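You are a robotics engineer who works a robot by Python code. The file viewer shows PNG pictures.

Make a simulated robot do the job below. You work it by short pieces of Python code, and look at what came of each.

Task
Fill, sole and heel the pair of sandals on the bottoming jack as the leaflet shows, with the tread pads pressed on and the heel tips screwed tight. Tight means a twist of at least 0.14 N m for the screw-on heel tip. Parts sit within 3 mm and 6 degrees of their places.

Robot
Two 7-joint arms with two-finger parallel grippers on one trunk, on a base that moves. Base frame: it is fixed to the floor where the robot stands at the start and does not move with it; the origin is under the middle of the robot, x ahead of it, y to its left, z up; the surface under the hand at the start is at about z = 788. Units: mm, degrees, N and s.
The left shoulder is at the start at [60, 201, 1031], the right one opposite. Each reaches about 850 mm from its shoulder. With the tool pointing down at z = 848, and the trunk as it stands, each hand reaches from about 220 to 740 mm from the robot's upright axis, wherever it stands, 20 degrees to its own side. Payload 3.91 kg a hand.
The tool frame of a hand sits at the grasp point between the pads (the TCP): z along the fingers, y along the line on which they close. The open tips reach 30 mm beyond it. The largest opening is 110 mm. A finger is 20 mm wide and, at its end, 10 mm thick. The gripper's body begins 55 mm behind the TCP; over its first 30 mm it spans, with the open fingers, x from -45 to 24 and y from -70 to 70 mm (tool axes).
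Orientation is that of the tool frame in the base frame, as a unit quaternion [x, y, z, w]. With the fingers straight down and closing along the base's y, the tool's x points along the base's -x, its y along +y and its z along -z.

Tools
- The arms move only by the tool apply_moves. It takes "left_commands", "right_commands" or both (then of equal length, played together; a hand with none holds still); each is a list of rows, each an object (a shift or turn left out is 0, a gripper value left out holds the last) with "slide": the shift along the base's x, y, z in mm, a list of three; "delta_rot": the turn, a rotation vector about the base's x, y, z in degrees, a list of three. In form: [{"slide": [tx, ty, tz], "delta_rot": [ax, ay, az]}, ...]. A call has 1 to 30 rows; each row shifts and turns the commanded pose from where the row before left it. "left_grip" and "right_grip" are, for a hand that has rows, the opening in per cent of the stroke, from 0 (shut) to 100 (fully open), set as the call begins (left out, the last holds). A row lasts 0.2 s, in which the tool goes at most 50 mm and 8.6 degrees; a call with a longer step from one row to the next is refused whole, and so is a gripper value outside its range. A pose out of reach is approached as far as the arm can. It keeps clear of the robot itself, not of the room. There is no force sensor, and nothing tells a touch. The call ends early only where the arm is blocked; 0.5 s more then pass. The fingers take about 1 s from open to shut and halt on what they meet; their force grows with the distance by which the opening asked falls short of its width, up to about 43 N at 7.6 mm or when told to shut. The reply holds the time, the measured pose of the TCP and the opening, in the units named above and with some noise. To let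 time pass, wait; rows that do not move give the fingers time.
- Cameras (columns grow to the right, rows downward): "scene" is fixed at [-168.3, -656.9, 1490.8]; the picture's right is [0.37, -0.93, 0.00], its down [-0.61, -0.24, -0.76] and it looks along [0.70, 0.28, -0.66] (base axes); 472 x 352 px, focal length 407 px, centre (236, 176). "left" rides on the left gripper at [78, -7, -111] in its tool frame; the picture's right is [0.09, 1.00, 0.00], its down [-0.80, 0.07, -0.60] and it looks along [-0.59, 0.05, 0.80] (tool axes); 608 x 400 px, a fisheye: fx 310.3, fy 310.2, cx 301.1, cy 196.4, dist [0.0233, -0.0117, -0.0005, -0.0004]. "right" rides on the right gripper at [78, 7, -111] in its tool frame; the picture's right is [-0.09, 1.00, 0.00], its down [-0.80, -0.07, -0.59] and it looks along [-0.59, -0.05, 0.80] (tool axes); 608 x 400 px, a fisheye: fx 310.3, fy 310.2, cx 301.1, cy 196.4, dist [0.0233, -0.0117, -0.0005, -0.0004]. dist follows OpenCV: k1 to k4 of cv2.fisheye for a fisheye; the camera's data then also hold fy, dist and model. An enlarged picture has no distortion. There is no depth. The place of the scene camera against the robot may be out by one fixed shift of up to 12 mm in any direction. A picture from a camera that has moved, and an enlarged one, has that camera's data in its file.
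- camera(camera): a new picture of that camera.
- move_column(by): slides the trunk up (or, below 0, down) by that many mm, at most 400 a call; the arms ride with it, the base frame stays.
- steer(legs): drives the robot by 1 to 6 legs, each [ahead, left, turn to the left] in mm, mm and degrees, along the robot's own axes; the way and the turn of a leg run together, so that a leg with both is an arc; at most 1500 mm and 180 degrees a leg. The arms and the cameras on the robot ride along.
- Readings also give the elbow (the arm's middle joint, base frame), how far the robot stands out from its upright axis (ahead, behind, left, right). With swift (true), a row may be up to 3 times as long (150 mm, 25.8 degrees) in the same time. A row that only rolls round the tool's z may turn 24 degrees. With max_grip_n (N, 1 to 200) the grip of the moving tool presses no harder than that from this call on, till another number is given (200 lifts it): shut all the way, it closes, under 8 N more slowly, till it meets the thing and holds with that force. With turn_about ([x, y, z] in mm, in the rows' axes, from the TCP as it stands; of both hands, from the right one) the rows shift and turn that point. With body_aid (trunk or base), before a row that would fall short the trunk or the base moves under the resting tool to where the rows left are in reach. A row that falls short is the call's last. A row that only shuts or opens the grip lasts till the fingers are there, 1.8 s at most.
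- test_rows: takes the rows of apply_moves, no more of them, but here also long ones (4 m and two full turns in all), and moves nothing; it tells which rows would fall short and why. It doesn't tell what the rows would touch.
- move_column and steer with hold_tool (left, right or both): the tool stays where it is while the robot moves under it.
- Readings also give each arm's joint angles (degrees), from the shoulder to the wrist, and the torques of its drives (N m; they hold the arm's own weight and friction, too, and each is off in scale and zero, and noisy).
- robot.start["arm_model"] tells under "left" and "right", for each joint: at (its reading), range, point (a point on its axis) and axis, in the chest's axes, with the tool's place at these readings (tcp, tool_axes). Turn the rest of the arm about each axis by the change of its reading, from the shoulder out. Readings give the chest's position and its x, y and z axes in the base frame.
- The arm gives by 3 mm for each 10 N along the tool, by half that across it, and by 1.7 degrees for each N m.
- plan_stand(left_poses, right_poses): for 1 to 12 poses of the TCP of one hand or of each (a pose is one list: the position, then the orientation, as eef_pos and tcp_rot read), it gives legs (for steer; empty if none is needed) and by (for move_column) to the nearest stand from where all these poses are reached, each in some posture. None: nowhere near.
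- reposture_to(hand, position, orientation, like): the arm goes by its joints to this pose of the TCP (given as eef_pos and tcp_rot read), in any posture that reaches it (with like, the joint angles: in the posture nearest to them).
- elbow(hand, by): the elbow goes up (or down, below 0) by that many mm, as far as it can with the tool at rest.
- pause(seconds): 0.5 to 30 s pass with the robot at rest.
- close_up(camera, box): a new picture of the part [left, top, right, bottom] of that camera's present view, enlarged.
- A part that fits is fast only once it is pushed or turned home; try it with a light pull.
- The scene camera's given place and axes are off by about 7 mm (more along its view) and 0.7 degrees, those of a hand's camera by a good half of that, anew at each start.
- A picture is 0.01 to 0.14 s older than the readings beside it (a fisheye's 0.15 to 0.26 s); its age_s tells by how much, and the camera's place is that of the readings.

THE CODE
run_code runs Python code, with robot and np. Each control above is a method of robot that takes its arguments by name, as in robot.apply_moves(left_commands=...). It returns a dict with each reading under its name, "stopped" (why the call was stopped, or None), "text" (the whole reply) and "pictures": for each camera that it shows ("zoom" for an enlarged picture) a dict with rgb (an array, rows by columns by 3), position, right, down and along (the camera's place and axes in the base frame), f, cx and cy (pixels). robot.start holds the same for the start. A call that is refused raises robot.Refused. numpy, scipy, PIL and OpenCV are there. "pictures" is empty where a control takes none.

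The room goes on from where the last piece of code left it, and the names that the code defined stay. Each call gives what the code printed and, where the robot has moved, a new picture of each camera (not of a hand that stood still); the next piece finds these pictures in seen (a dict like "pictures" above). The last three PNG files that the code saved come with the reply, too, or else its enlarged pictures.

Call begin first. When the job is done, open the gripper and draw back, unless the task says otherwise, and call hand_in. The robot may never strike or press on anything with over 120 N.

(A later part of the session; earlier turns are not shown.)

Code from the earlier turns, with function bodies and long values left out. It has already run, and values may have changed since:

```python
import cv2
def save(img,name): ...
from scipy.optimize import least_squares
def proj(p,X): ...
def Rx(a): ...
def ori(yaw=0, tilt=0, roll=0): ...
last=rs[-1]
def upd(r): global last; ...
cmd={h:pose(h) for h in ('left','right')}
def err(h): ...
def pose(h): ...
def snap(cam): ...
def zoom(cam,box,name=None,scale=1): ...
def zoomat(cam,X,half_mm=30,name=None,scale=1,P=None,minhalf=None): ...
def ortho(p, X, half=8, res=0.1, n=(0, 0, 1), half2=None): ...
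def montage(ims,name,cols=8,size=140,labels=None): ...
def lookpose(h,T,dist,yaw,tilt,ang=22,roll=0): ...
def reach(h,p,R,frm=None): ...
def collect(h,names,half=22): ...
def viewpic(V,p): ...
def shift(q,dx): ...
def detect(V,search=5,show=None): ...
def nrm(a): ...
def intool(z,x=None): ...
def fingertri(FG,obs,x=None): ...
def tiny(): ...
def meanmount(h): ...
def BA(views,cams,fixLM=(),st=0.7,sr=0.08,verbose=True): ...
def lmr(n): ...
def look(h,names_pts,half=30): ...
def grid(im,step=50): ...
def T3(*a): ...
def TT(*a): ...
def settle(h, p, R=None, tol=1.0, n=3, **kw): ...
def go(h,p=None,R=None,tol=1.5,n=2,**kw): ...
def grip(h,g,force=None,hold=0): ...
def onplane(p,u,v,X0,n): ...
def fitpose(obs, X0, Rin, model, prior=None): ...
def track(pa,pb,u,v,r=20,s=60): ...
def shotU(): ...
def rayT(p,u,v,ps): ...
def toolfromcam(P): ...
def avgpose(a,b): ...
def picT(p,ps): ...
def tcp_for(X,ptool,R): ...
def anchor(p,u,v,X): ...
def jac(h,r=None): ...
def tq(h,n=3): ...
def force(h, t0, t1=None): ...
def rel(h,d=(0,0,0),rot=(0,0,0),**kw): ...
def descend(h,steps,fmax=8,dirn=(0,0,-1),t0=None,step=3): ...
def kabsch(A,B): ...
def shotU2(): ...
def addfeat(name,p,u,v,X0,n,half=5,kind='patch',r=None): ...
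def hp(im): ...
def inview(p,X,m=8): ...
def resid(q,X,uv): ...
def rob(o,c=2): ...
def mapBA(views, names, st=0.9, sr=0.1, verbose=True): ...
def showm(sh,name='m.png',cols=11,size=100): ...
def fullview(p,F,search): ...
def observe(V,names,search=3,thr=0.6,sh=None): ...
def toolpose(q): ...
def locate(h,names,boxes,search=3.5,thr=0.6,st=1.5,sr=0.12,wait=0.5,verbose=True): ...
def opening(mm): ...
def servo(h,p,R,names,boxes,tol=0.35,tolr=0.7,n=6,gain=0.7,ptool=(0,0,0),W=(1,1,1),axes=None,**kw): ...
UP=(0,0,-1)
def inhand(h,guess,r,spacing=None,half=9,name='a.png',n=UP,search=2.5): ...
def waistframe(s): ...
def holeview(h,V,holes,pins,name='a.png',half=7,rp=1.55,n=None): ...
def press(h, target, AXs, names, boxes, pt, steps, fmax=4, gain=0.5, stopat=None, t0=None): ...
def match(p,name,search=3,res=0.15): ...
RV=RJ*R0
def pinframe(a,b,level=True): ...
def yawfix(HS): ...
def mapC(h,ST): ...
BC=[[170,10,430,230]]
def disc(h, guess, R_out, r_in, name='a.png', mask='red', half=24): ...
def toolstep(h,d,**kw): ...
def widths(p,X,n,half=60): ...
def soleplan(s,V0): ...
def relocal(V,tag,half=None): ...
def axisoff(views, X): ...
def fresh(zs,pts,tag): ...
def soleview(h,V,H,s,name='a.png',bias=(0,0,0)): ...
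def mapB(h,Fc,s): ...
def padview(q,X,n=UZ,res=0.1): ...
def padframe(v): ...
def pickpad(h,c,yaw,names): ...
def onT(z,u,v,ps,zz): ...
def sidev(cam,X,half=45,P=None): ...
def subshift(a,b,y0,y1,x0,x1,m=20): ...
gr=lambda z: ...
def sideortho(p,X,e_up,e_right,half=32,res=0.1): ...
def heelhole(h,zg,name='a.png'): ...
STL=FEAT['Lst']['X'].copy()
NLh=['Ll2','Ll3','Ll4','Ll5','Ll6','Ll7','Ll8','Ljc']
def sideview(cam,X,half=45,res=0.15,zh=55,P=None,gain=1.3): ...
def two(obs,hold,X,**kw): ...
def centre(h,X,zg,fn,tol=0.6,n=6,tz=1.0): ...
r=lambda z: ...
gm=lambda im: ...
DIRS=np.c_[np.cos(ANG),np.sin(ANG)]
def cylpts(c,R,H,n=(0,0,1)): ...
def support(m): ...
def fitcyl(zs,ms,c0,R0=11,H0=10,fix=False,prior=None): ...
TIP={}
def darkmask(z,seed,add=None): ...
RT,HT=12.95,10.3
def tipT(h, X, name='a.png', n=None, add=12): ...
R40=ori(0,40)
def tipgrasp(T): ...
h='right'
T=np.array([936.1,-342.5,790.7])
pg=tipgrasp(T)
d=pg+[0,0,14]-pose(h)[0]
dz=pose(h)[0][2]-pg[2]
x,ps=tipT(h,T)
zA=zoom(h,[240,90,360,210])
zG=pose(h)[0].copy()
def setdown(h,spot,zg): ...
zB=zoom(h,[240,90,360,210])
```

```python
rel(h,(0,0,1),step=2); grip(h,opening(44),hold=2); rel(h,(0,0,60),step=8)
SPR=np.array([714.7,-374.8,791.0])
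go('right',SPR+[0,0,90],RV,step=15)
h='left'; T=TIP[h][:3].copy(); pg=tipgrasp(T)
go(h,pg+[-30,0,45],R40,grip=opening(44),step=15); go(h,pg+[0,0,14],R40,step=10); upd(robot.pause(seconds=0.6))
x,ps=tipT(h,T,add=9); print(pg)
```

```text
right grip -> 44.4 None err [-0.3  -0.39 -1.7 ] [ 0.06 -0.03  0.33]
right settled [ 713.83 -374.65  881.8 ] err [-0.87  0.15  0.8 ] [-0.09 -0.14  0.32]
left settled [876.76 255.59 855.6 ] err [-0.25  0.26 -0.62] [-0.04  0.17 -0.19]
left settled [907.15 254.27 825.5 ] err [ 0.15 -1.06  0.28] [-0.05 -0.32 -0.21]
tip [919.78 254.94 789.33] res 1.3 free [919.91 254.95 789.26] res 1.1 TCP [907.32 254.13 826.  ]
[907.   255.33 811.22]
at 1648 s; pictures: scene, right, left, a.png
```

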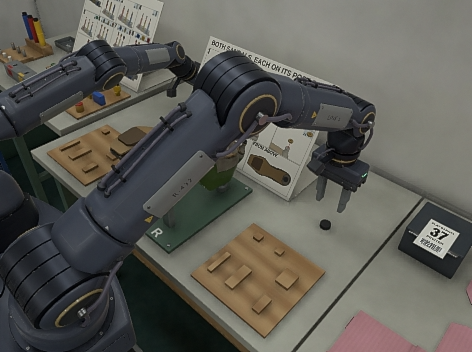

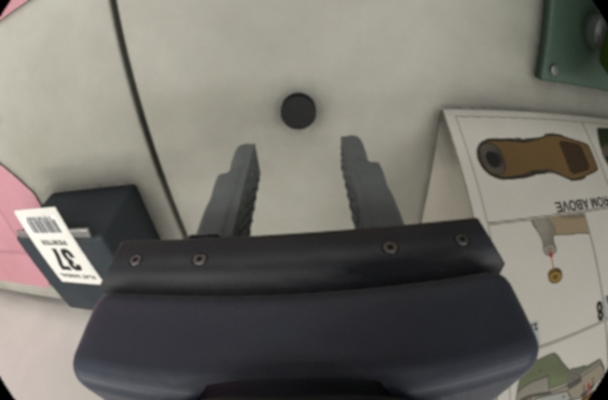

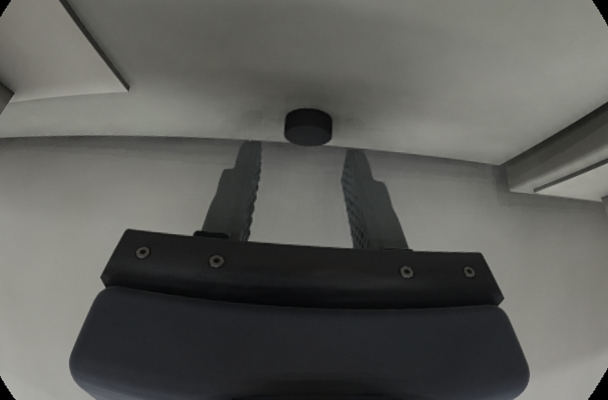

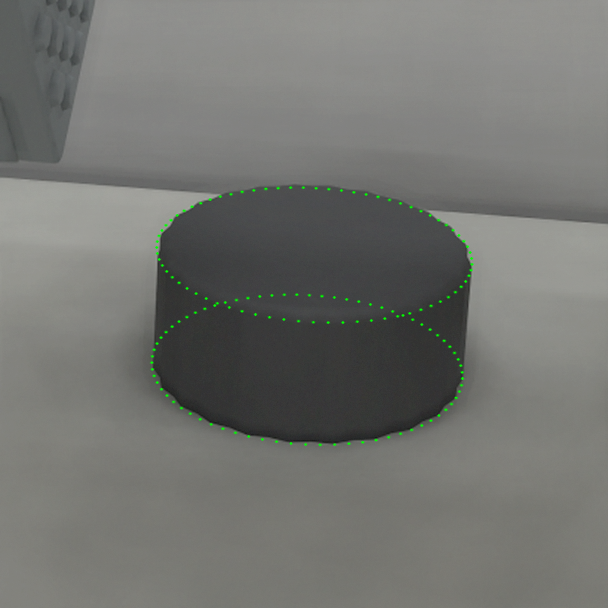

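```python
T=np.array([919.8,255.0,789.6]); pg=tipgrasp(T)
d=pg+[0,0,14]-pose(h)[0]; rel(h,[d[0],d[1],0],step=3)
dz=pose(h)[0][2]-pg[2]; print(dz)
ok=descend(h,[4,4,2.5,1.5,1.5,(dz-13.5)/2,(dz-13.5)/2],fmax=3)
upd(robot.pause(seconds=0.6)); x,ps=tipT(h,T,add=6); print('want',tipgrasp(x))
zA=zoom(h,[240,90,360,210]); save(gm(r(zA)),'b.png')
```

```text
16.090790609565033
4.0 pos [907.82 256.06 820.7 ] err [-0.04 -0.14 -0.52] F [-1.83 -0.38  1.07]
8.0 pos [907.82 256.06 817.4 ] err [-0.04 -0.14  0.18] F [ 0.05 -0.18  0.31]
10.5 pos [908.26 255.27 815.  ] err [ 0.39 -0.94  0.28] F [-1.65 -0.1   0.53]
12.0 pos [908.26 255.27 814.  ] err [ 0.39 -0.94  0.78] F [-1.02 -0.22  0.19]
13.5 pos [907.62 257.07 812.2 ] err [-0.24  0.86  0.48] F [ 0.36 -0.14 -0.12]
14.8 pos [907.61 255.   810.8 ] err [-0.25 -1.2   0.38] F [-0.67 -0.12 -0.19]
16.1 pos [907.66 256.97 810.  ] err [-0.2   0.77  0.88] F [-0.44  0.29 -0.  ]
tip [919.88 255.36 789.38] res 1.9 free [919.92 255.36 789.36] res 1.9 TCP [907.66 256.97 810.1 ]
want [908.25 255.36 809.49]
at 1654 s; pictures: scene, left, a.png, b.png
```

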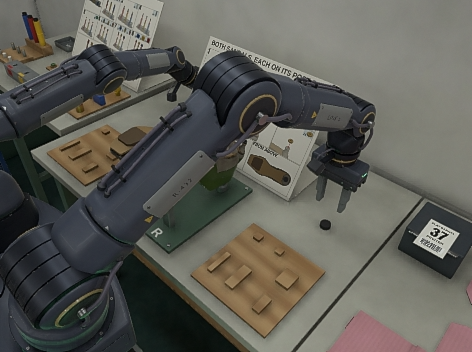

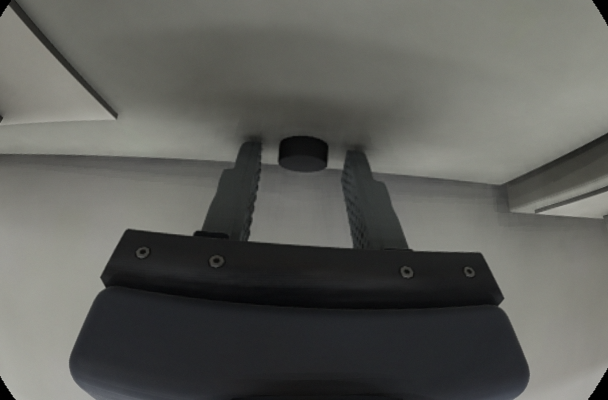

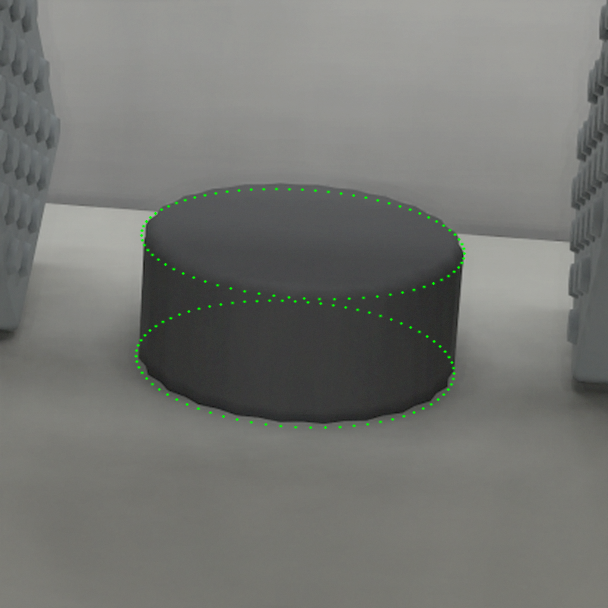

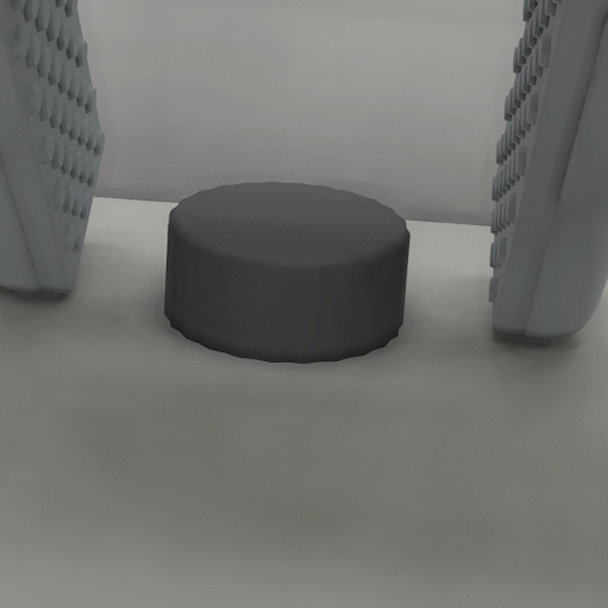

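```python
grip(h,0,force=20,hold=3); zG=pose(h)[0].copy(); rel(h,(-3,0,25),step=5); upd(robot.pause(seconds=0.6))
zB=zoom(h,[240,90,360,210]); print(zG,last[h+'_gripper_width'])
assert 24<last[h+'_gripper_width']<27
ok=setdown('left',(700,270),zG[2]+1)
zC=zoom(h,[240,90,360,210]); save(gm(np.hstack([r(zB),r(zC)])),'a.png')
```

```text
left grip -> 25.0 None err [0.12 0.79 1.08] [-0.18  0.14 -0.12]
[907.98 256.99 810.2 ] 25.0
left settled [687.74 270.16 833.9 ] err [-0.66  0.16  0.7 ] [-0.22  0.13 -0.01]
left settled [688.7  270.45 819.2 ] err [0.3  0.45 1.  ] [-0.18  0.14 -0.12]
2.0 pos [687.76 270.39 816.8 ] err [-0.64  0.39  0.6 ] F [ 0.21  0.18 -0.04]
3.5 pos [689.19 269.79 814.9 ] err [ 0.79 -0.21  0.2 ] F [ 0.28  0.15 -0.25]
4.5 pos [686.45 270.93 814.3 ] err [-1.95  0.93  0.6 ] F [ 2.55  0.35 -2.27]
5.5 pos [687.23 269.84 813.  ] err [-1.17 -0.16  0.3 ] F [ 0.74  0.18 -0.82]
6.5 pos [687.5  270.49 810.5 ] err [-0.9   0.49 -1.2 ] F [ 1.18  0.44 -0.79]
7.5 pos [687.71 271.02 810.  ] err [-0.69  1.02 -0.7 ] F [ 0.64  0.09 -0.17]
8.5 pos [688.24 270.8  809.9 ] err [-0.16  0.8   0.2 ] F [ 1.15  0.24 -0.6 ]
9.5 pos [687.86 271.72 808.7 ] err [-0.54  1.72  0.  ] F [ 0.96  0.17 -0.6 ]
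10.5 pos [687.76 271.69 808.6 ] err [-0.64  1.69  0.9 ] F [-3.14 -0.62  5.42]
contact
at 1669 s; pictures: scene, left, a.png
```

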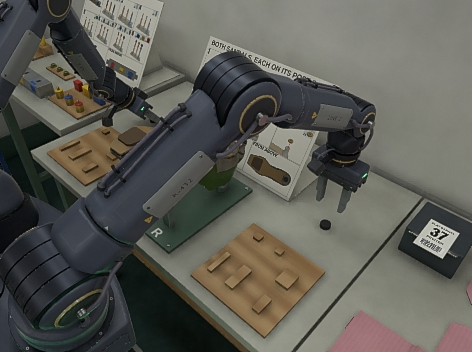

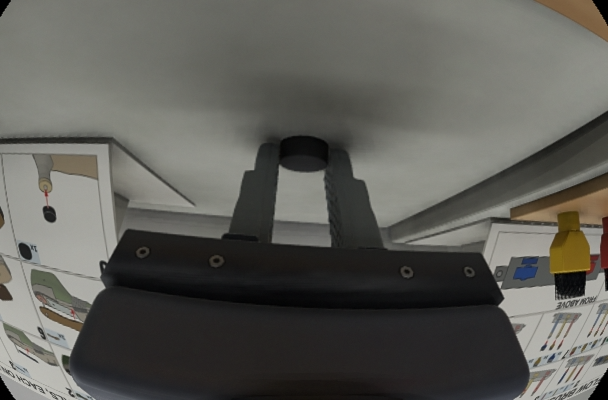

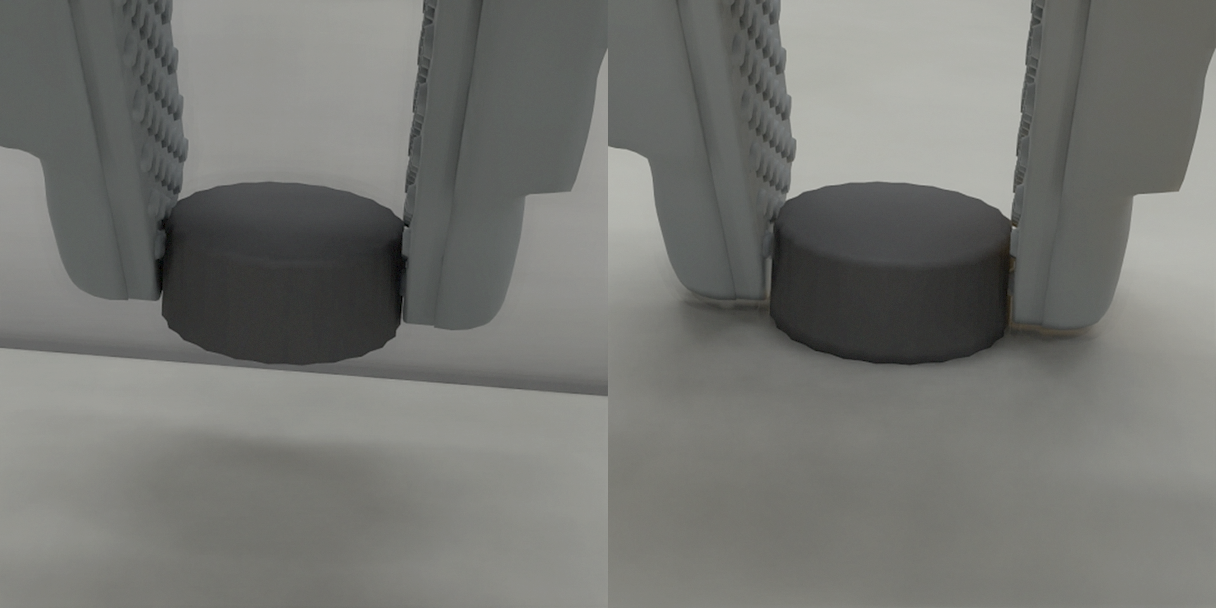

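```python
rel(h,(0,0,1.2),step=2); grip(h,opening(44),hold=2); rel(h,(0,0,60),step=8)
SPL=np.array([699.6,271,788.5])
go('left',SPL+[0,0,90],RV,step=15); upd(robot.pause(seconds=0.6))
x1,ps=tipT('left',SPL,'b.png',add=10)
go('left',x1+[0,0,42],RV,step=10); upd(robot.pause(seconds=0.6))
x2,ps=tipT('left',x1,'a.png',add=10)
print(last['left_joint angles'] if 'left_joint angles' in last else [k for k in last if 'left' in k])
```

```text
left grip -> 43.4 None err [0.08 1.01 0.6 ] [ 0.14 -0.17 -0.14]
left settled [699.22 271.97 879.3 ] err [-0.38  0.97  0.8 ] [ 0.14 -0.09  0.09]
tip [701.29 270.75 788.64] res 0.4 free [701.25 270.75 788.73] res 0.4 TCP [699.69 271.62 879.2 ]
left settled [701.2  272.14 830.6 ] err [-0.09  1.39 -0.04] [ 0.05 -0.22  0.21]
tip [701.25 269.85 789.38] res 0.5 free [701.18 269.84 789.52] res 0.5 TCP [701.07 272.2  830.6 ]
[-12.2, 68.7, -61.8, 62.0, 40.7, 64.7, -33.6]
at 1678 s; pictures: scene, left, b.png, a.png
```

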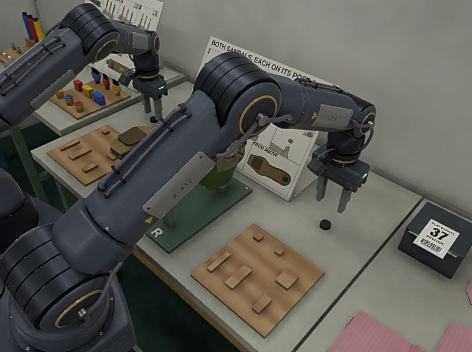

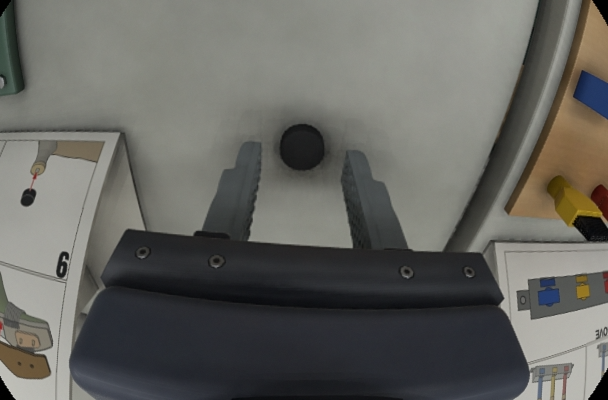

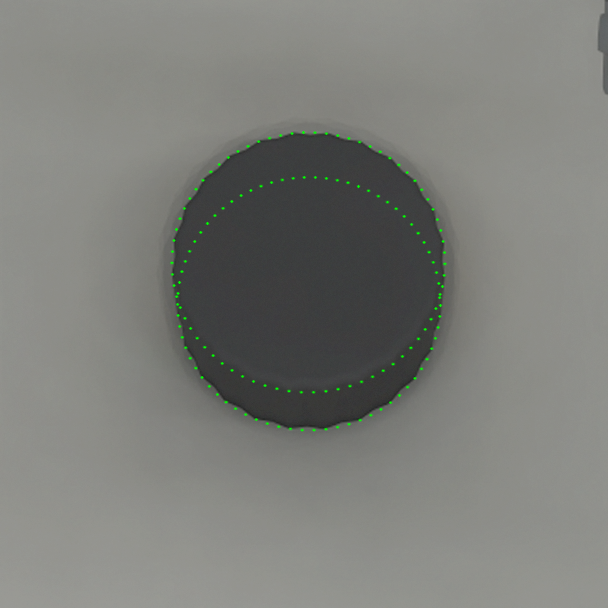

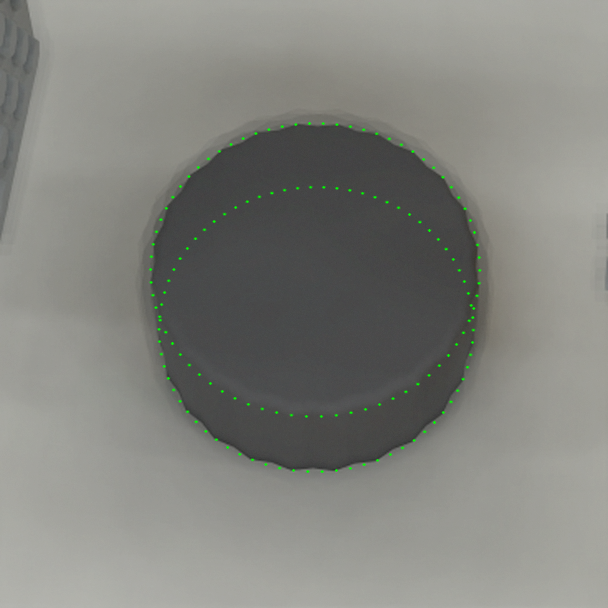

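```python
def tipH(h,zg,name='a.png',add=10,free=False,X=None):
    X=np.array([0,0,zg]) if X is None else X; P=intool(snap(h)); z=intool(zoomat(h,X+[0,0,5],24,P=P)); m=darkmask(z,proj(z,X),add=add)
    S=support(m)
    def res(x,w): return np.r_[(proj(z,cylpts(x,RT,HT,UP))@DIRS.T).max(0)-S,(x[2]-zg)*w]
    o=least_squares(res,X.astype(float),args=(6,),loss='soft_l1',f_scale=1.5); o2=least_squares(res,X.astype(float),args=(0,),loss='soft_l1',f_scale=1.5)
    x=o2.x if free else o.x; im=gm(z['rgb'])
    for u in proj(z,cylpts(x,RT,HT,UP)): cv2.circle(im,(int(u[0]*16),int(u[1]*16)),12,(0,255,0),-1,cv2.LINE_AA,4)
    save(im,name); print('tip',o.x,'free',o2.x,'res %.1f'%np.abs(o2.fun).mean()); return dict(X=x,z=z)
print(UP)
X=np.array([701.2,270.3,789.1])
toolstep('left',[0,-1.3,10]); ok=descend('left',[4,3,2,1],fmax=2.5)
c=centre('left',X,21.0,tipH,tol=0.4,tz=0.8); print(c['ok'])
```

```text
(0, 0, -1)
4.0 pos [701.76 270.53 815.6 ] err [ 0.39  1.07 -1.04] F [-0.03  0.11  0.9 ]
7.0 pos [702.85 270.77 813.8 ] err [1.48 1.3  0.16] F [-0.04  0.07  1.13]
9.0 pos [700.19 271.72 812.6 ] err [-1.19  2.26  0.96] F [0.12 0.02 1.11]
10.0 pos [701.53 269.79 811.1 ] err [0.15 0.32 0.46] F [-0.01  0.1   1.04]
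tip [ 1.38  0.36 19.98] free [ 1.56  0.32 19.67] res 1.6
tip [-0.13  0.04 21.09] free [ 0.04 -0.   20.78] res 1.6
True
at 1683 s; pictures: scene, left, a.png
```

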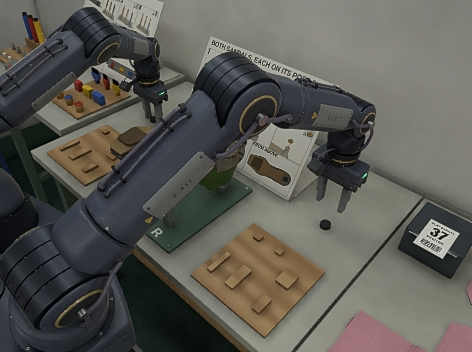

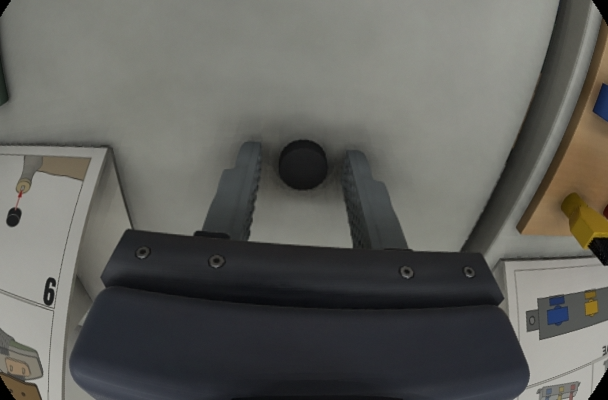

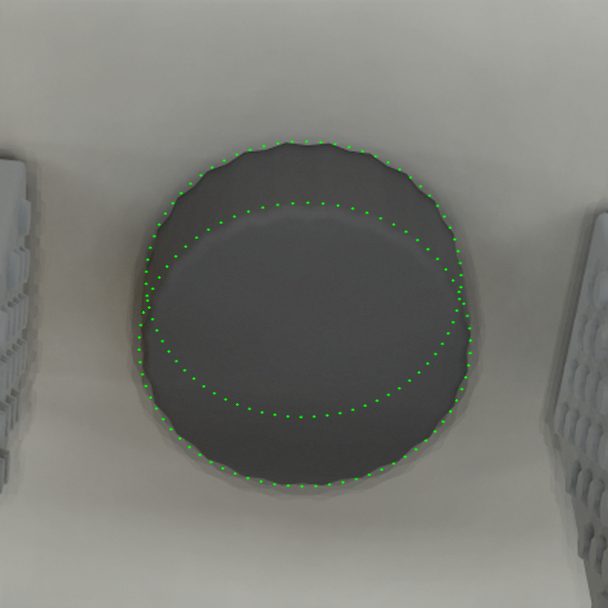

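```python
zA=zoom('left',[265,125,341,201])
grip('left',0,force=20,hold=3); rel('left',(0,0,25),step=5); upd(robot.pause(seconds=0.6))
zB=zoom('left',[265,125,341,201]); save(gm(np.hstack([zA['rgb'],zB['rgb']])),'b.png'); print(last['left_gripper_width'])
assert 24<last['left_gripper_width']<27
go('left',(600,260,1060),RV); go('left',(540,90,1180),Rx(-65)*ori(0,0))
go('right',(620,-380,1060),RV,grip=100); go('right',(510,-300,1090),ori(30,45)); go('right',(510,-240,1090),ori(66,90))
upd(robot.pause(seconds=0.6))
ps=pose('left'); X=ps[0]+ps[1].apply([0,0,31.3])
z=zoomat('right',X,30); save(gm(z['rgb']),'a.png')
```

```text
left grip -> 24.7 None err [-0.31  1.05  0.5 ] [-0.09 -0.14  0.21]
24.7
left settled [ 599.97  260.59 1061.1 ] err [-0.03  0.59  1.1 ] [-0.11 -0.02  0.21]
left settled [ 540.45   89.29 1179.6 ] err [ 0.45 -0.71 -0.4 ] [-0.19 -0.41 -0.07]
right settled [ 618.84 -380.38 1059.3 ] err [-1.16 -0.38 -0.7 ] [-0.38  0.15 -0.13]
right settled [ 509.8  -300.83 1090.8 ] err [-0.2  -0.83  0.8 ] [ 0.11  0.16 -0.21]
right settled [ 510.21 -239.87 1089.4 ] err [ 0.21  0.13 -0.6 ] [-0.12 -0.11  0.09]
at 1703 s; pictures: scene, right, left, b.png, a.png
```

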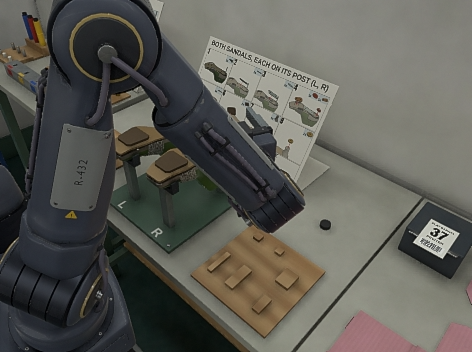

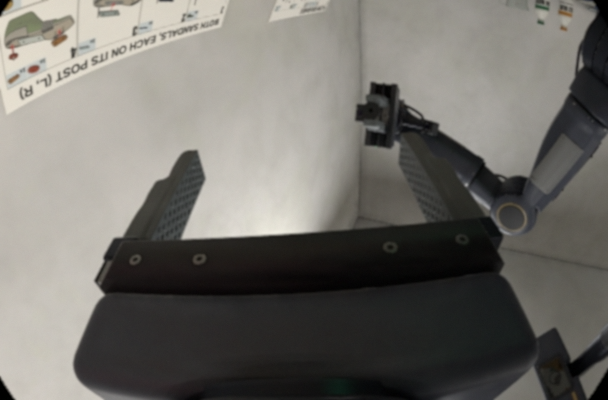

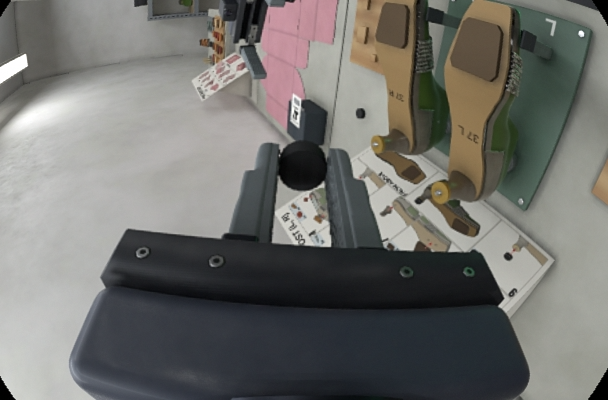

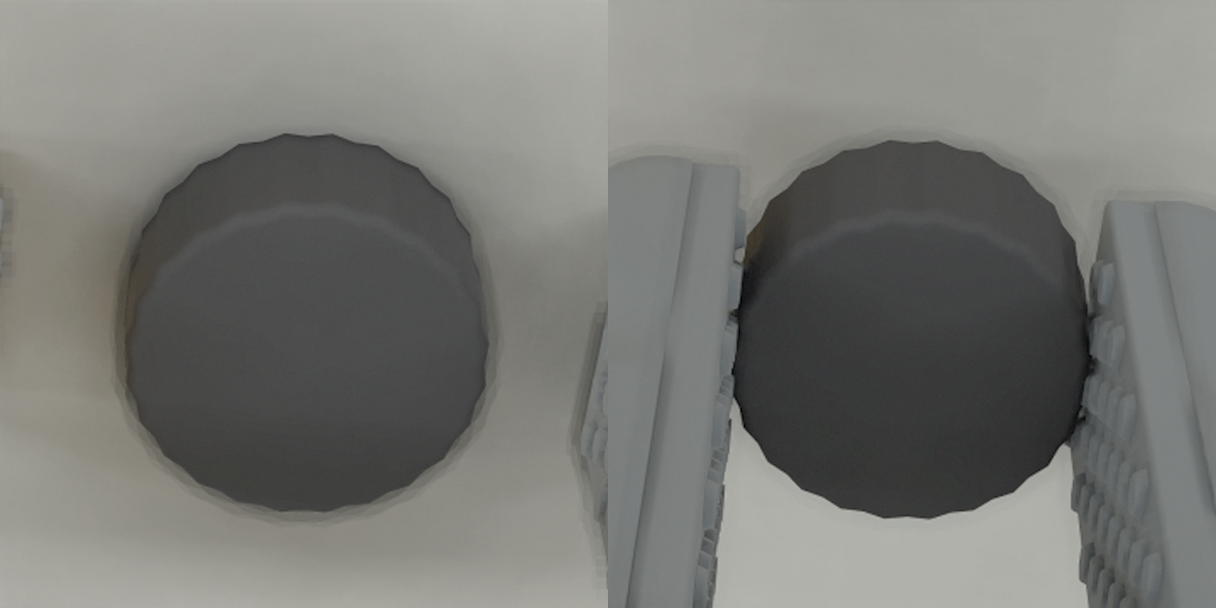

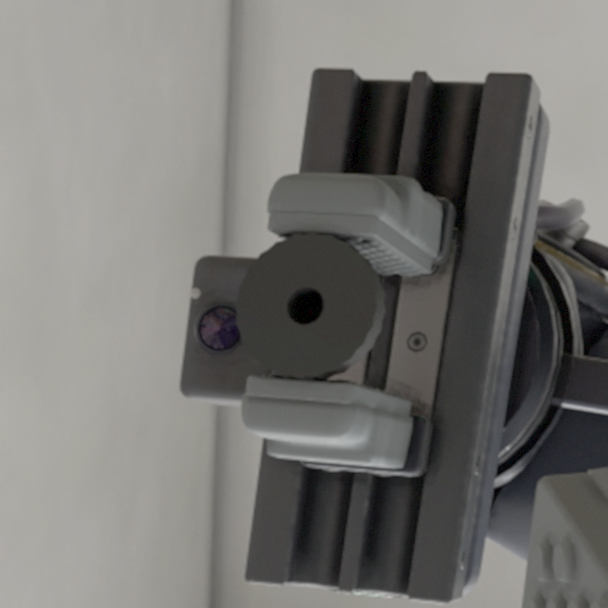

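```python
ptL9=np.array([-0.6,-0.2,31.3])
go('right',(510,-310,1090),ori(30,45)); go('right',(600,-340,1100),ori(50,20))
go('left',(600,40,1100),RV); go('left',tcp_for(STL+[0,0,40],ptL9,RV),RV)
p_,R_=lookpose('right',STL+[0,0,0],345,90,52); print(p_,reach('right',p_,R_)[0])
go('right',p_+[0,-20,30],R_); go('right',p_,R_,step=15)
print(last['left_joint angles'],last['left_joint torques'])
for a in (150,-150):
    rows=[{'delta_rot':[0,0,a/10]}]*10
    print(a,robot.test_rows(left_commands=rows)['text'][:400])
two('right','left',STL+[0,0,20],half=36,res=0.12,zh=45);
```

```text
right settled [ 510.32 -309.16 1089.7 ] err [ 0.32  0.84 -0.3 ] [0.02 0.28 0.15]
right settled [ 598.75 -339.77 1099.8 ] err [-1.25  0.23 -0.2 ] [-0.16 -0.02 -0.14]
left settled [ 599.82   41.29 1099.2 ] err [-0.18  1.29 -0.8 ] [ 0.06  0.25 -0.02]
left settled [ 642.45   12.67 1029.  ] err [-0.41 -0.54  0.76] [-0.2  -0.16 -0.02]
[ 650.46 -183.11 1045.16] True
right settled [ 649.96 -203.15 1075.9 ] err [-0.51 -0.04  0.74] [ 0.33  0.1  -0.56]
right settled [ 649.6  -183.39 1044.4 ] err [-0.86 -0.28 -0.76] [ 0.24  0.04 -0.09]
[-51.5, 55.3, -65.3, 70.0, 29.0, 80.3, -3.3] [-5.08, -13.13, -2.86, -5.26, 0.01, -0.06, 0.15]
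150 every row is in reach
-150 every row is in reach
right dirs [ 1.  0. -0.] [ 0.13 -0.99  0.  ]
at 1721 s; pictures: scene, right, left, a.png
```

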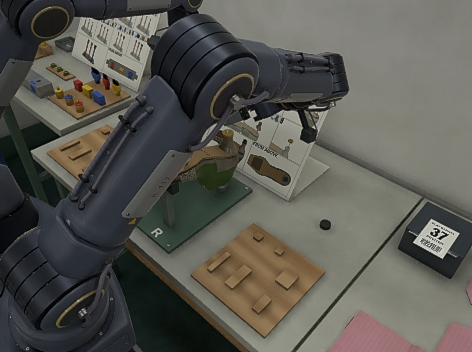

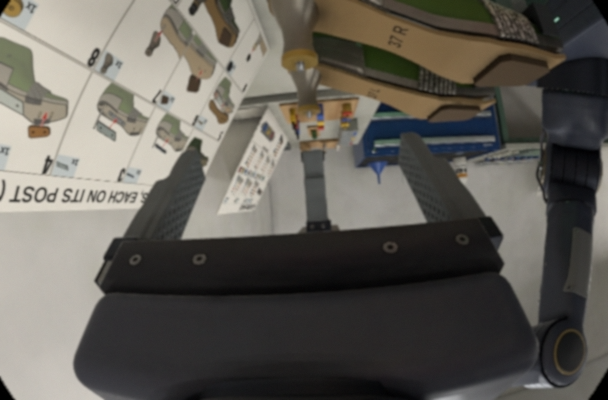

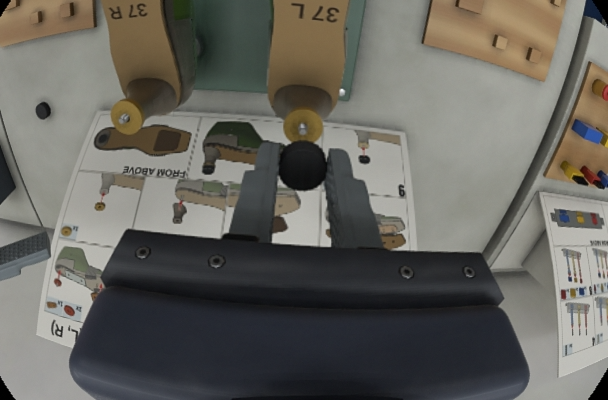

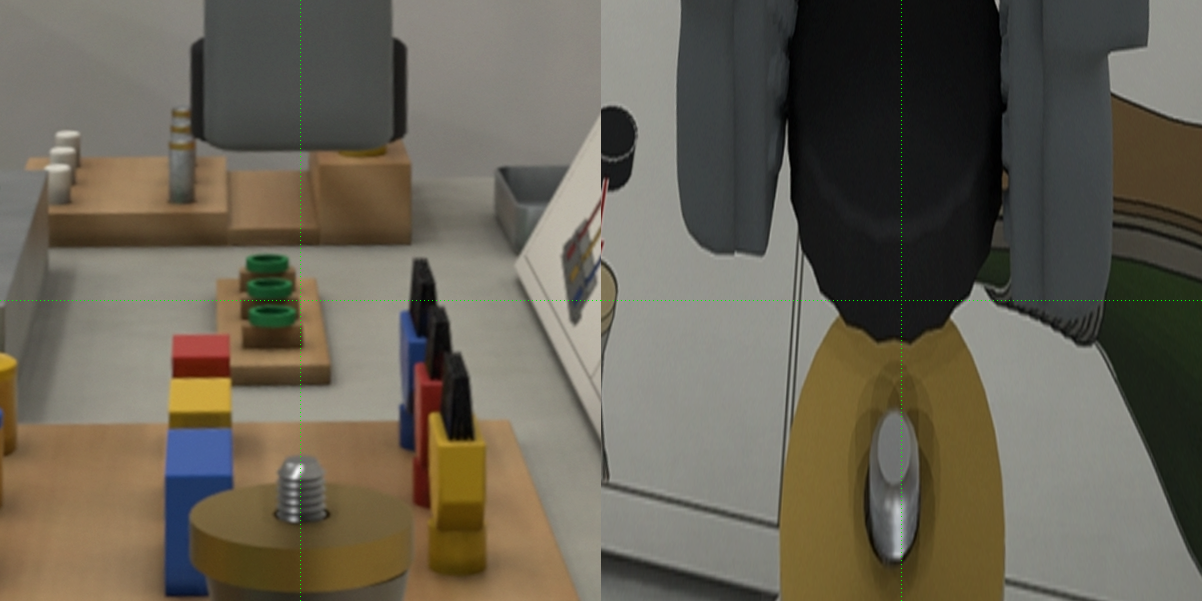

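```python
def roll(h,a,dz=0,rstep=8,d=(0,0)):
    # a>0: clockwise from above
    return rel(h,(d[0],d[1],dz),(0,0,-a),rstep=rstep)
def st(h): return np.array(last[h+'_joint angles']),last[h+'_joint torques'][6]
h='left'; ims=[]; log=[]
pz=snap('right')
for a in [30]*5+[-30]*10+[30]*5:
    roll(h,a); q,t=st(h); log.append((a,q[6],t)); print(a,q,t,pose(h)[0])
    if len(log) in (3,5,13,15,20): ims.append(sideview('right',STL+[0,0,20],half=36,res=0.12,zh=45,P=pz)[0][:, 150:450])
save(np.hstack(ims),'a.png')
```

```text
30 [-49.7  52.4 -59.   70.1  23.2  78.7 -30. ] 0.17 [ 641.67   12.46 1028.  ]
30 [-47.2  49.5 -52.2  69.8  17.6  77.7 -56.5] 0.13 [ 642.46   11.6  1028.9 ]
30 [-44.2  47.1 -45.3  69.8  12.1  77.  -82.9] 0.13 [ 642.23   11.61 1028.7 ]
30 [ -41.    45.3  -38.7   69.6    7.1   76.6 -109.9] 0.19 [ 642.48   14.42 1028.8 ]
30 [ -37.1   43.4  -30.6   69.5    1.    76.2 -135.9] 0.15 [ 642.52   13.03 1028.4 ]
-30 [ -40.6   45.   -37.5   69.5    6.1   76.7 -109. ] 0.17 [ 642.08   12.52 1028.3 ]
-30 [-43.9  46.9 -44.9  69.8  11.9  76.6 -83. ] 0.11 [ 642.36   13.4  1028.3 ]
-30 [-47.1  49.5 -52.1  69.9  17.7  77.5 -56.1] 0.15 [ 642.71   12.03 1028.7 ]
-30 [-49.6  52.3 -58.8  69.7  23.2  79.  -29.9] 0.17 [ 642.94   12.01 1028.6 ]
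-30 [-51.9  55.  -65.   70.4  28.5  79.8  -3.1] 0.12 [ 640.95   11.84 1027.7 ]
-30 [-53.4  58.6 -71.5  70.1  34.2  82.2  23.5] 0.14 [ 642.26   10.76 1029.  ]
-30 [-54.3  61.8 -77.   70.   39.5  84.4  50.8] 0.11 [ 643.07   13.26 1029.9 ]
-30 [-55.   65.  -82.5  70.2  44.7  86.8  77.7] 0.21 [ 641.88   13.52 1028.6 ]
-30 [-55.3  68.4 -87.7  70.   49.5  89.8 105.5] 0.1 [ 641.73   13.35 1028.5 ]
-30 [-55.2  71.9 -92.6  69.6  54.   92.5 133.4] 0.12 [ 641.96   12.8  1028.9 ]
30 [-55.2  68.8 -87.9  69.7  49.6  89.8 105.6] 0.18 [ 641.94   13.11 1028.5 ]
30 [-55.1  65.3 -82.9  70.1  44.8  87.1  77.5] 0.17 [ 641.27   11.86 1028.8 ]
30 [-54.6  62.  -77.5  70.2  39.8  84.4  50.5] 0.17 [ 641.68   11.38 1030.  ]
30 [-53.4  58.7 -71.7  69.9  34.3  82.4  23.6] 0.12 [ 642.07   11.76 1030.4 ]
30 [-52.   55.3 -65.5  70.2  28.9  80.3  -3.4] 0.14 [ 641.09   12.55 1028.8 ]
at 1745 s; pictures: scene, a.png
```

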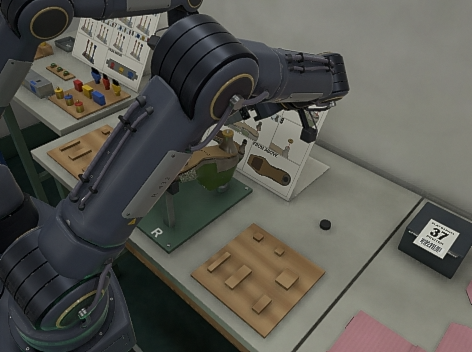

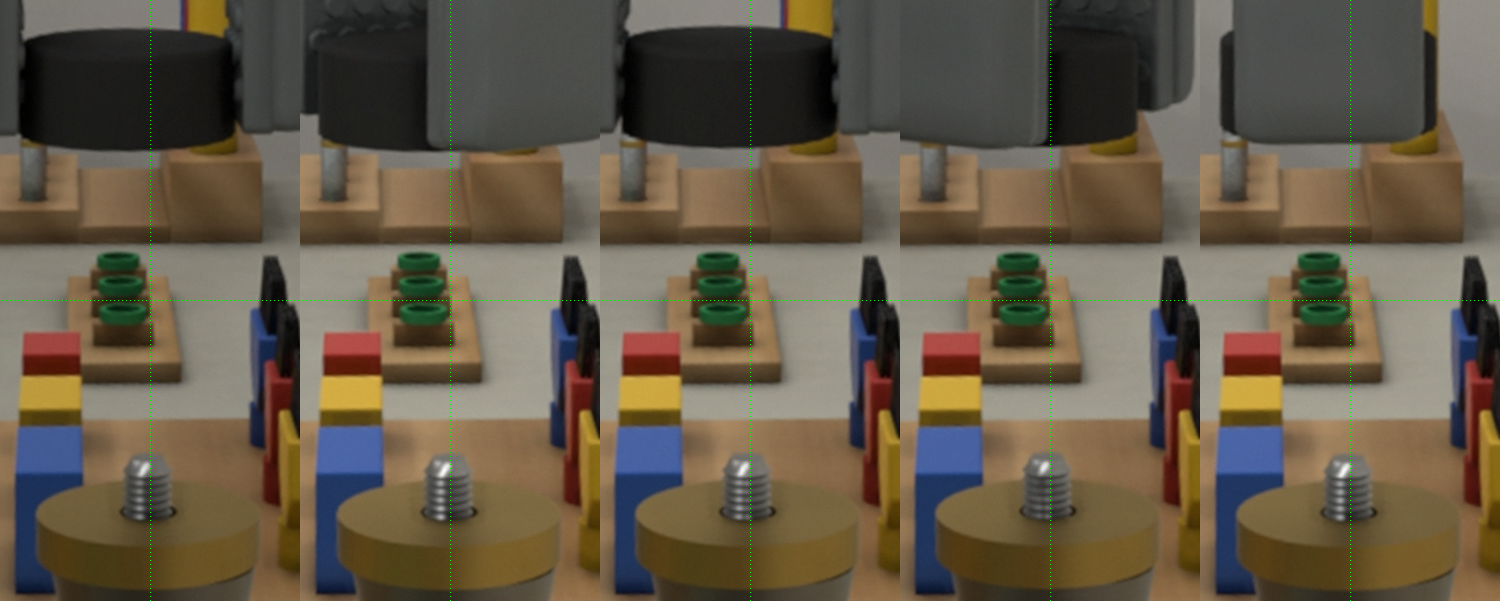

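```python
def proll(h,a,rstep=20,dz=0):
    ax=cmd[h][1].apply([0,0,1]); return rel(h,(0,0,dz),ax*a,rstep=rstep)
print(cmd[h][1].apply([0,0,1]))
for a in [40,40,-40,-40]:
    proll(h,a); q,t=st(h); ts=[t]
    for i in range(4): upd(robot.pause(seconds=0.5)); ts.append(st(h)[1])
    print(a,q,ts,pose(h)[0])
print(last['text'][:1500])
```

```text
[ 0.  0. -1.]
40 [-48.9  51.2 -56.5  69.8  21.1  78.4 -38.5] [0.19, 0.2, 0.16, 0.15, 0.15] [ 642.05   12.84 1028.8 ]
40 [-44.9  47.7 -47.   69.6  13.5  77.1 -73.8] [0.18, 0.2, 0.15, 0.15, 0.16] [ 642.19   12.24 1028.3 ]
-40 [-49.1  51.7 -57.5  69.8  22.   78.7 -38.9] [0.16, 0.11, 0.16, 0.15, 0.15] [ 642.09   12.74 1028.  ]
-40 [-51.9  55.6 -66.   70.1  29.6  80.4  -3.6] [0.17, 0.11, 0.15, 0.15, 0.15] [ 642.18   12.78 1027.2 ]
clock: 1756.4
left_eef_pos: [598.6, -232.9, 1027.2]
left_tcp_rot: [0.179, 0.984, -0.002, 0.0]
left_gripper_width: 24.7
left_joint angles: [-51.9, 55.5, -66.0, 70.1, 29.6, 80.3, -3.8]
left_joint torques: [-5.0, -13.22, -2.85, -5.28, 0.02, -0.07, 0.15]
left_elbow: [304.0, -140.9, 1283.7]
right_eef_pos: [531.4, -417.6, 1045.3]
right_tcp_rot: [-0.497, 0.747, 0.244, 0.367]
right_gripper_width: 110.1
right_joint angles: [-1.0, 35.9, -4.9, 76.3, 36.8, 73.2, -105.3]
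right_joint torques: [-4.33, -11.94, 2.24, -5.37, 0.7, 0.22, 0.02]
right_elbow: [193.9, -478.1, 1291.3]
trunk travel left (down, up): [-475.0, 115.0]
robot x, y, heading: [63.9, -107.6, -22.3]
stands out: [620.0, 287.0, 298.0, 354.0]
chest position: [65.9, -110.8, 1030.2]
chest axes: [[0.926, -0.3775, -0.0024], [0.3775, 0.926, 0.0007], [0.0019, -0.0015, 1.0]]
at 1756 s; pictures: scene
```

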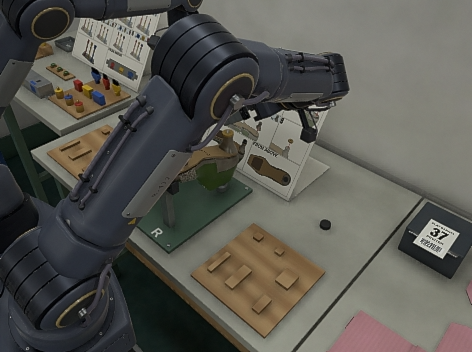

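```python
go('left',tcp_for(STL+[0,0,9],ptL9,RV),RV,step=8)
TH=STL+[-0.15,0.1,0]
V=servo('left',TH+[0,0,5],RV,NLh,BC,ptool=ptL9,tol=0.4,W=(1,1,0.4)); print(V['e'])
two('right','left',STL+[0,0,0],half=24,res=0.08,zh=30);
```

```text
left settled [642.38  12.32 997.9 ] err [-0.48 -0.9   0.66] [-0.2  -0.16 -0.02]
  servo 0 e [ 0.68  1.07 -4.11] er [0.29 0.19 0.1 ] n 6 res 0.02
  servo 1 e [-0.34  0.83 -1.12] er [0.32 0.1  0.11] n 6 res 0.04
  servo 2 e [-0.31  0.21 -0.74] er [0.28 0.15 0.09] n 6 res 0.04
{'Ll2': 0.02, 'Ll3': 0.01, 'Ll4': 0.02, 'Ll7': 0.04, 'Ll8': 0.04, 'Ljc': 0.02}
right dirs [ 1.  0. -0.] [ 0.13 -0.99  0.  ]
at 1760 s; pictures: scene, left, a.png
```

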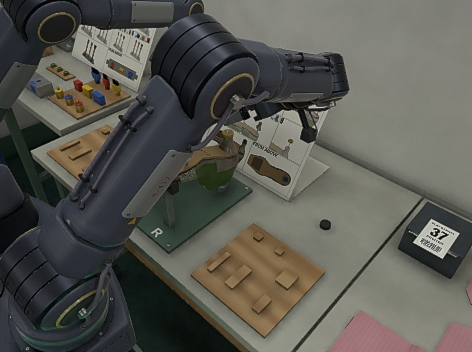

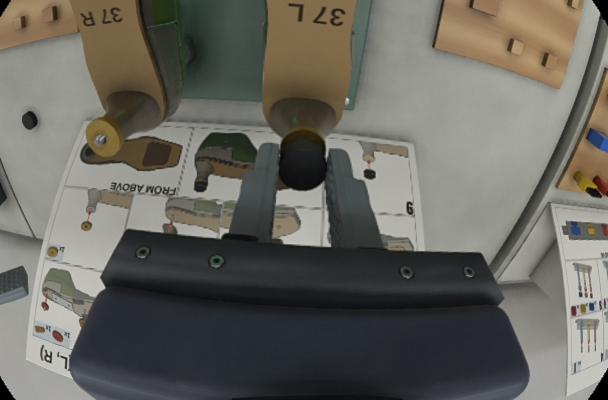

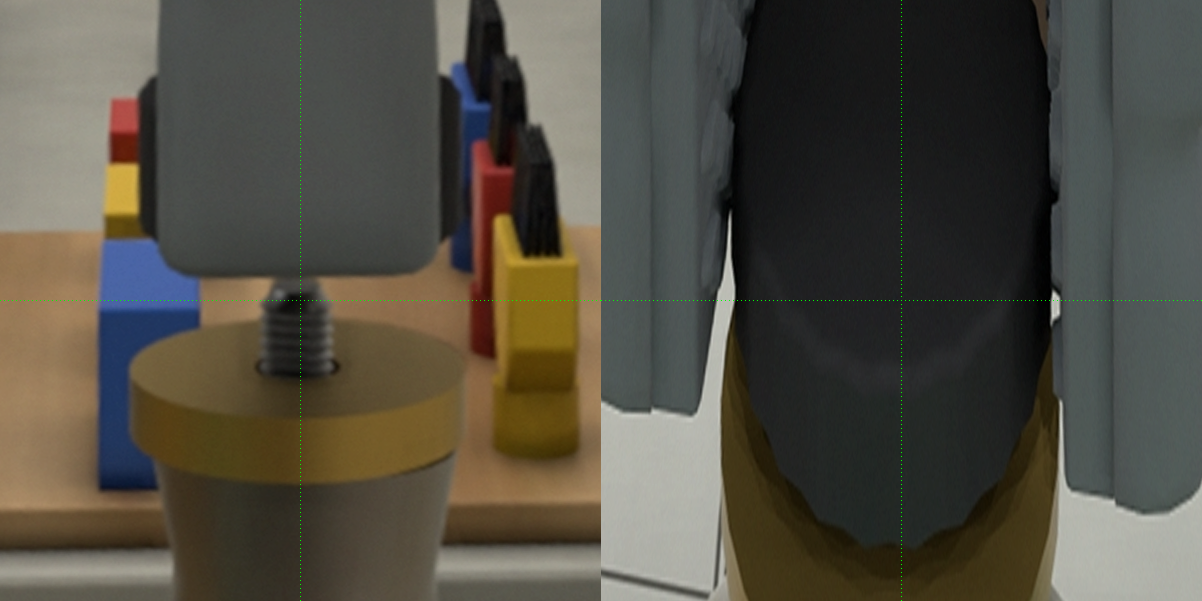

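```python
upd(robot.pause(seconds=0.5)); t0=np.array(last['left_joint torques']); T0L=t0.copy()
V=press('left',TH,np.eye(3),NLh,BC,ptL9,[1.5,1.5,1,1,1,1,1,1,1,1,1,1,1],fmax=2.5,t0=t0,gain=0.3)
two('right','left',STL+[0,0,0],half=24,res=0.08,zh=30);
```

```text
step 1.5 at [-0.5   0.06  3.9 ] F [-0.14  0.01  0.29] n 6 res 0.03
  step 1.5 at [-0.14  0.02  3.13] F [ 0.04 -0.05 -0.01] n 6 res 0.02
  step 1 at [-0.31 -0.56  1.44] F [ 0.1   0.04 -0.13] n 6 res 0.03
  step 1 at [-0.28  0.06  0.01] F [0.01 0.03 0.11] n 6 res 0.03
  step 1 at [-0.12  0.08 -1.2 ] F [-1.17 -0.05  1.54] n 6 res 0.04
  step 1 at [-0.27 -0.23 -1.29] F [1.28 1.17 2.23] n 6 res 0.04
  step 1 at [-0.26 -0.37 -1.32] F [2.23 1.08 1.93] n 6 res 0.04
  step 1 at [-0.26  0.04 -1.31] F [1.53 0.01 4.14] n 6 res 0.02
right dirs [ 1.  0. -0.] [ 0.12 -0.99  0.  ]
at 1768 s; pictures: scene, left, a.png
```

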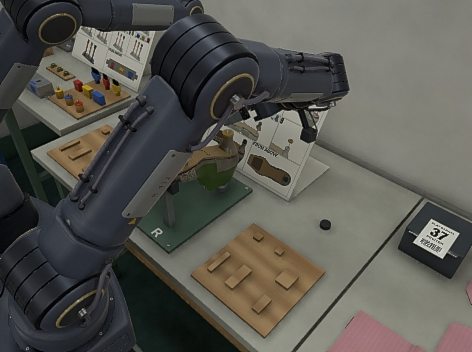

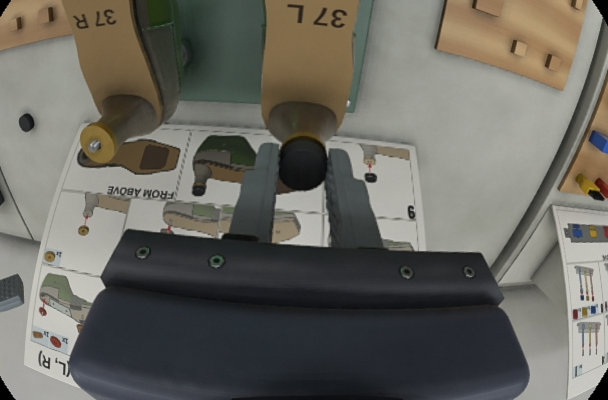

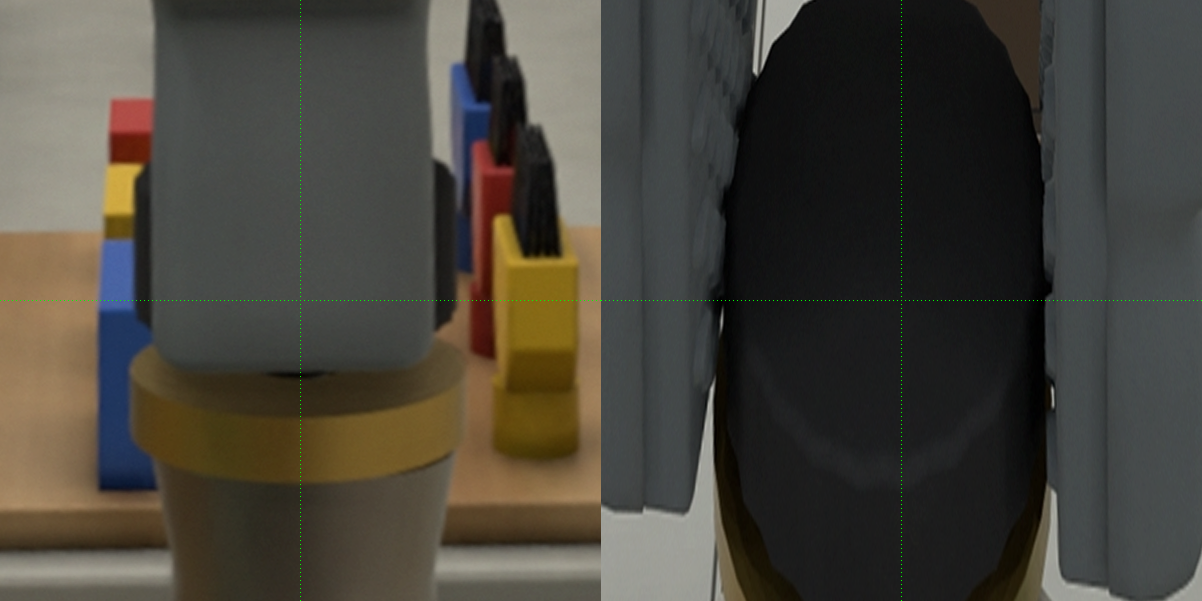

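```python
def twist(h,z0,wait=1.0,n=2):
    upd(robot.pause(seconds=wait)); ts=[last[h+'_joint torques'][6]]
    for i in range(n-1): upd(robot.pause(seconds=0.5)); ts.append(last[h+'_joint torques'][6])
    return z0-np.mean(ts)
def sv(obs,X,pz): return sideview(obs,X,half=22,res=0.1,zh=28,P=pz,gain=1.6)[0][90:380,55:385]
pz=snap('right'); ims=[sv('right',STL,pz)]
for k in range(5):
    proll('left',30,rstep=8); T=twist('left',0.15)
    print(k,'J7',st('left')[0][6],'twist %.3f'%T,pose('left')[0],'err',*err('left'),'w',last['left_gripper_width']); ims.append(sv('right',STL,pz))
    if T>0.12: break
montage(ims,'a.png',3,330) if False else save(np.vstack([np.hstack((ims+[ims[-1]*0]*5)[i:i+3]) for i in (0,3)]),'a.png')
```

```text
0 J7 -31.1 twist 0.025 [642.66  13.73 987.  ] err [-0.91 -1.16  2.42] [-0.13 -0.34  0.03] w 24.7
1 J7 -57.8 twist 0.010 [642.93  14.39 986.9 ] err [-0.64 -0.5   2.32] [-0.43 -0.22 -0.23] w 24.7
2 J7 -83.6 twist 0.020 [642.74  14.31 985.4 ] err [-0.82 -0.58  0.82] [-0.32 -0.07  0.08] w 24.7
3 J7 -110.2 twist -0.010 [642.78  14.22 985.2 ] err [-0.78 -0.67  0.62] [-0.23  0.26 -0.25] w 24.7
4 J7 -135.4 twist 0.015 [643.27  13.55 986.9 ] err [-0.29 -1.34  2.32] [ 0.1 -0.2  0. ] w 24.7
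at 1782 s; pictures: scene, left, a.png
```

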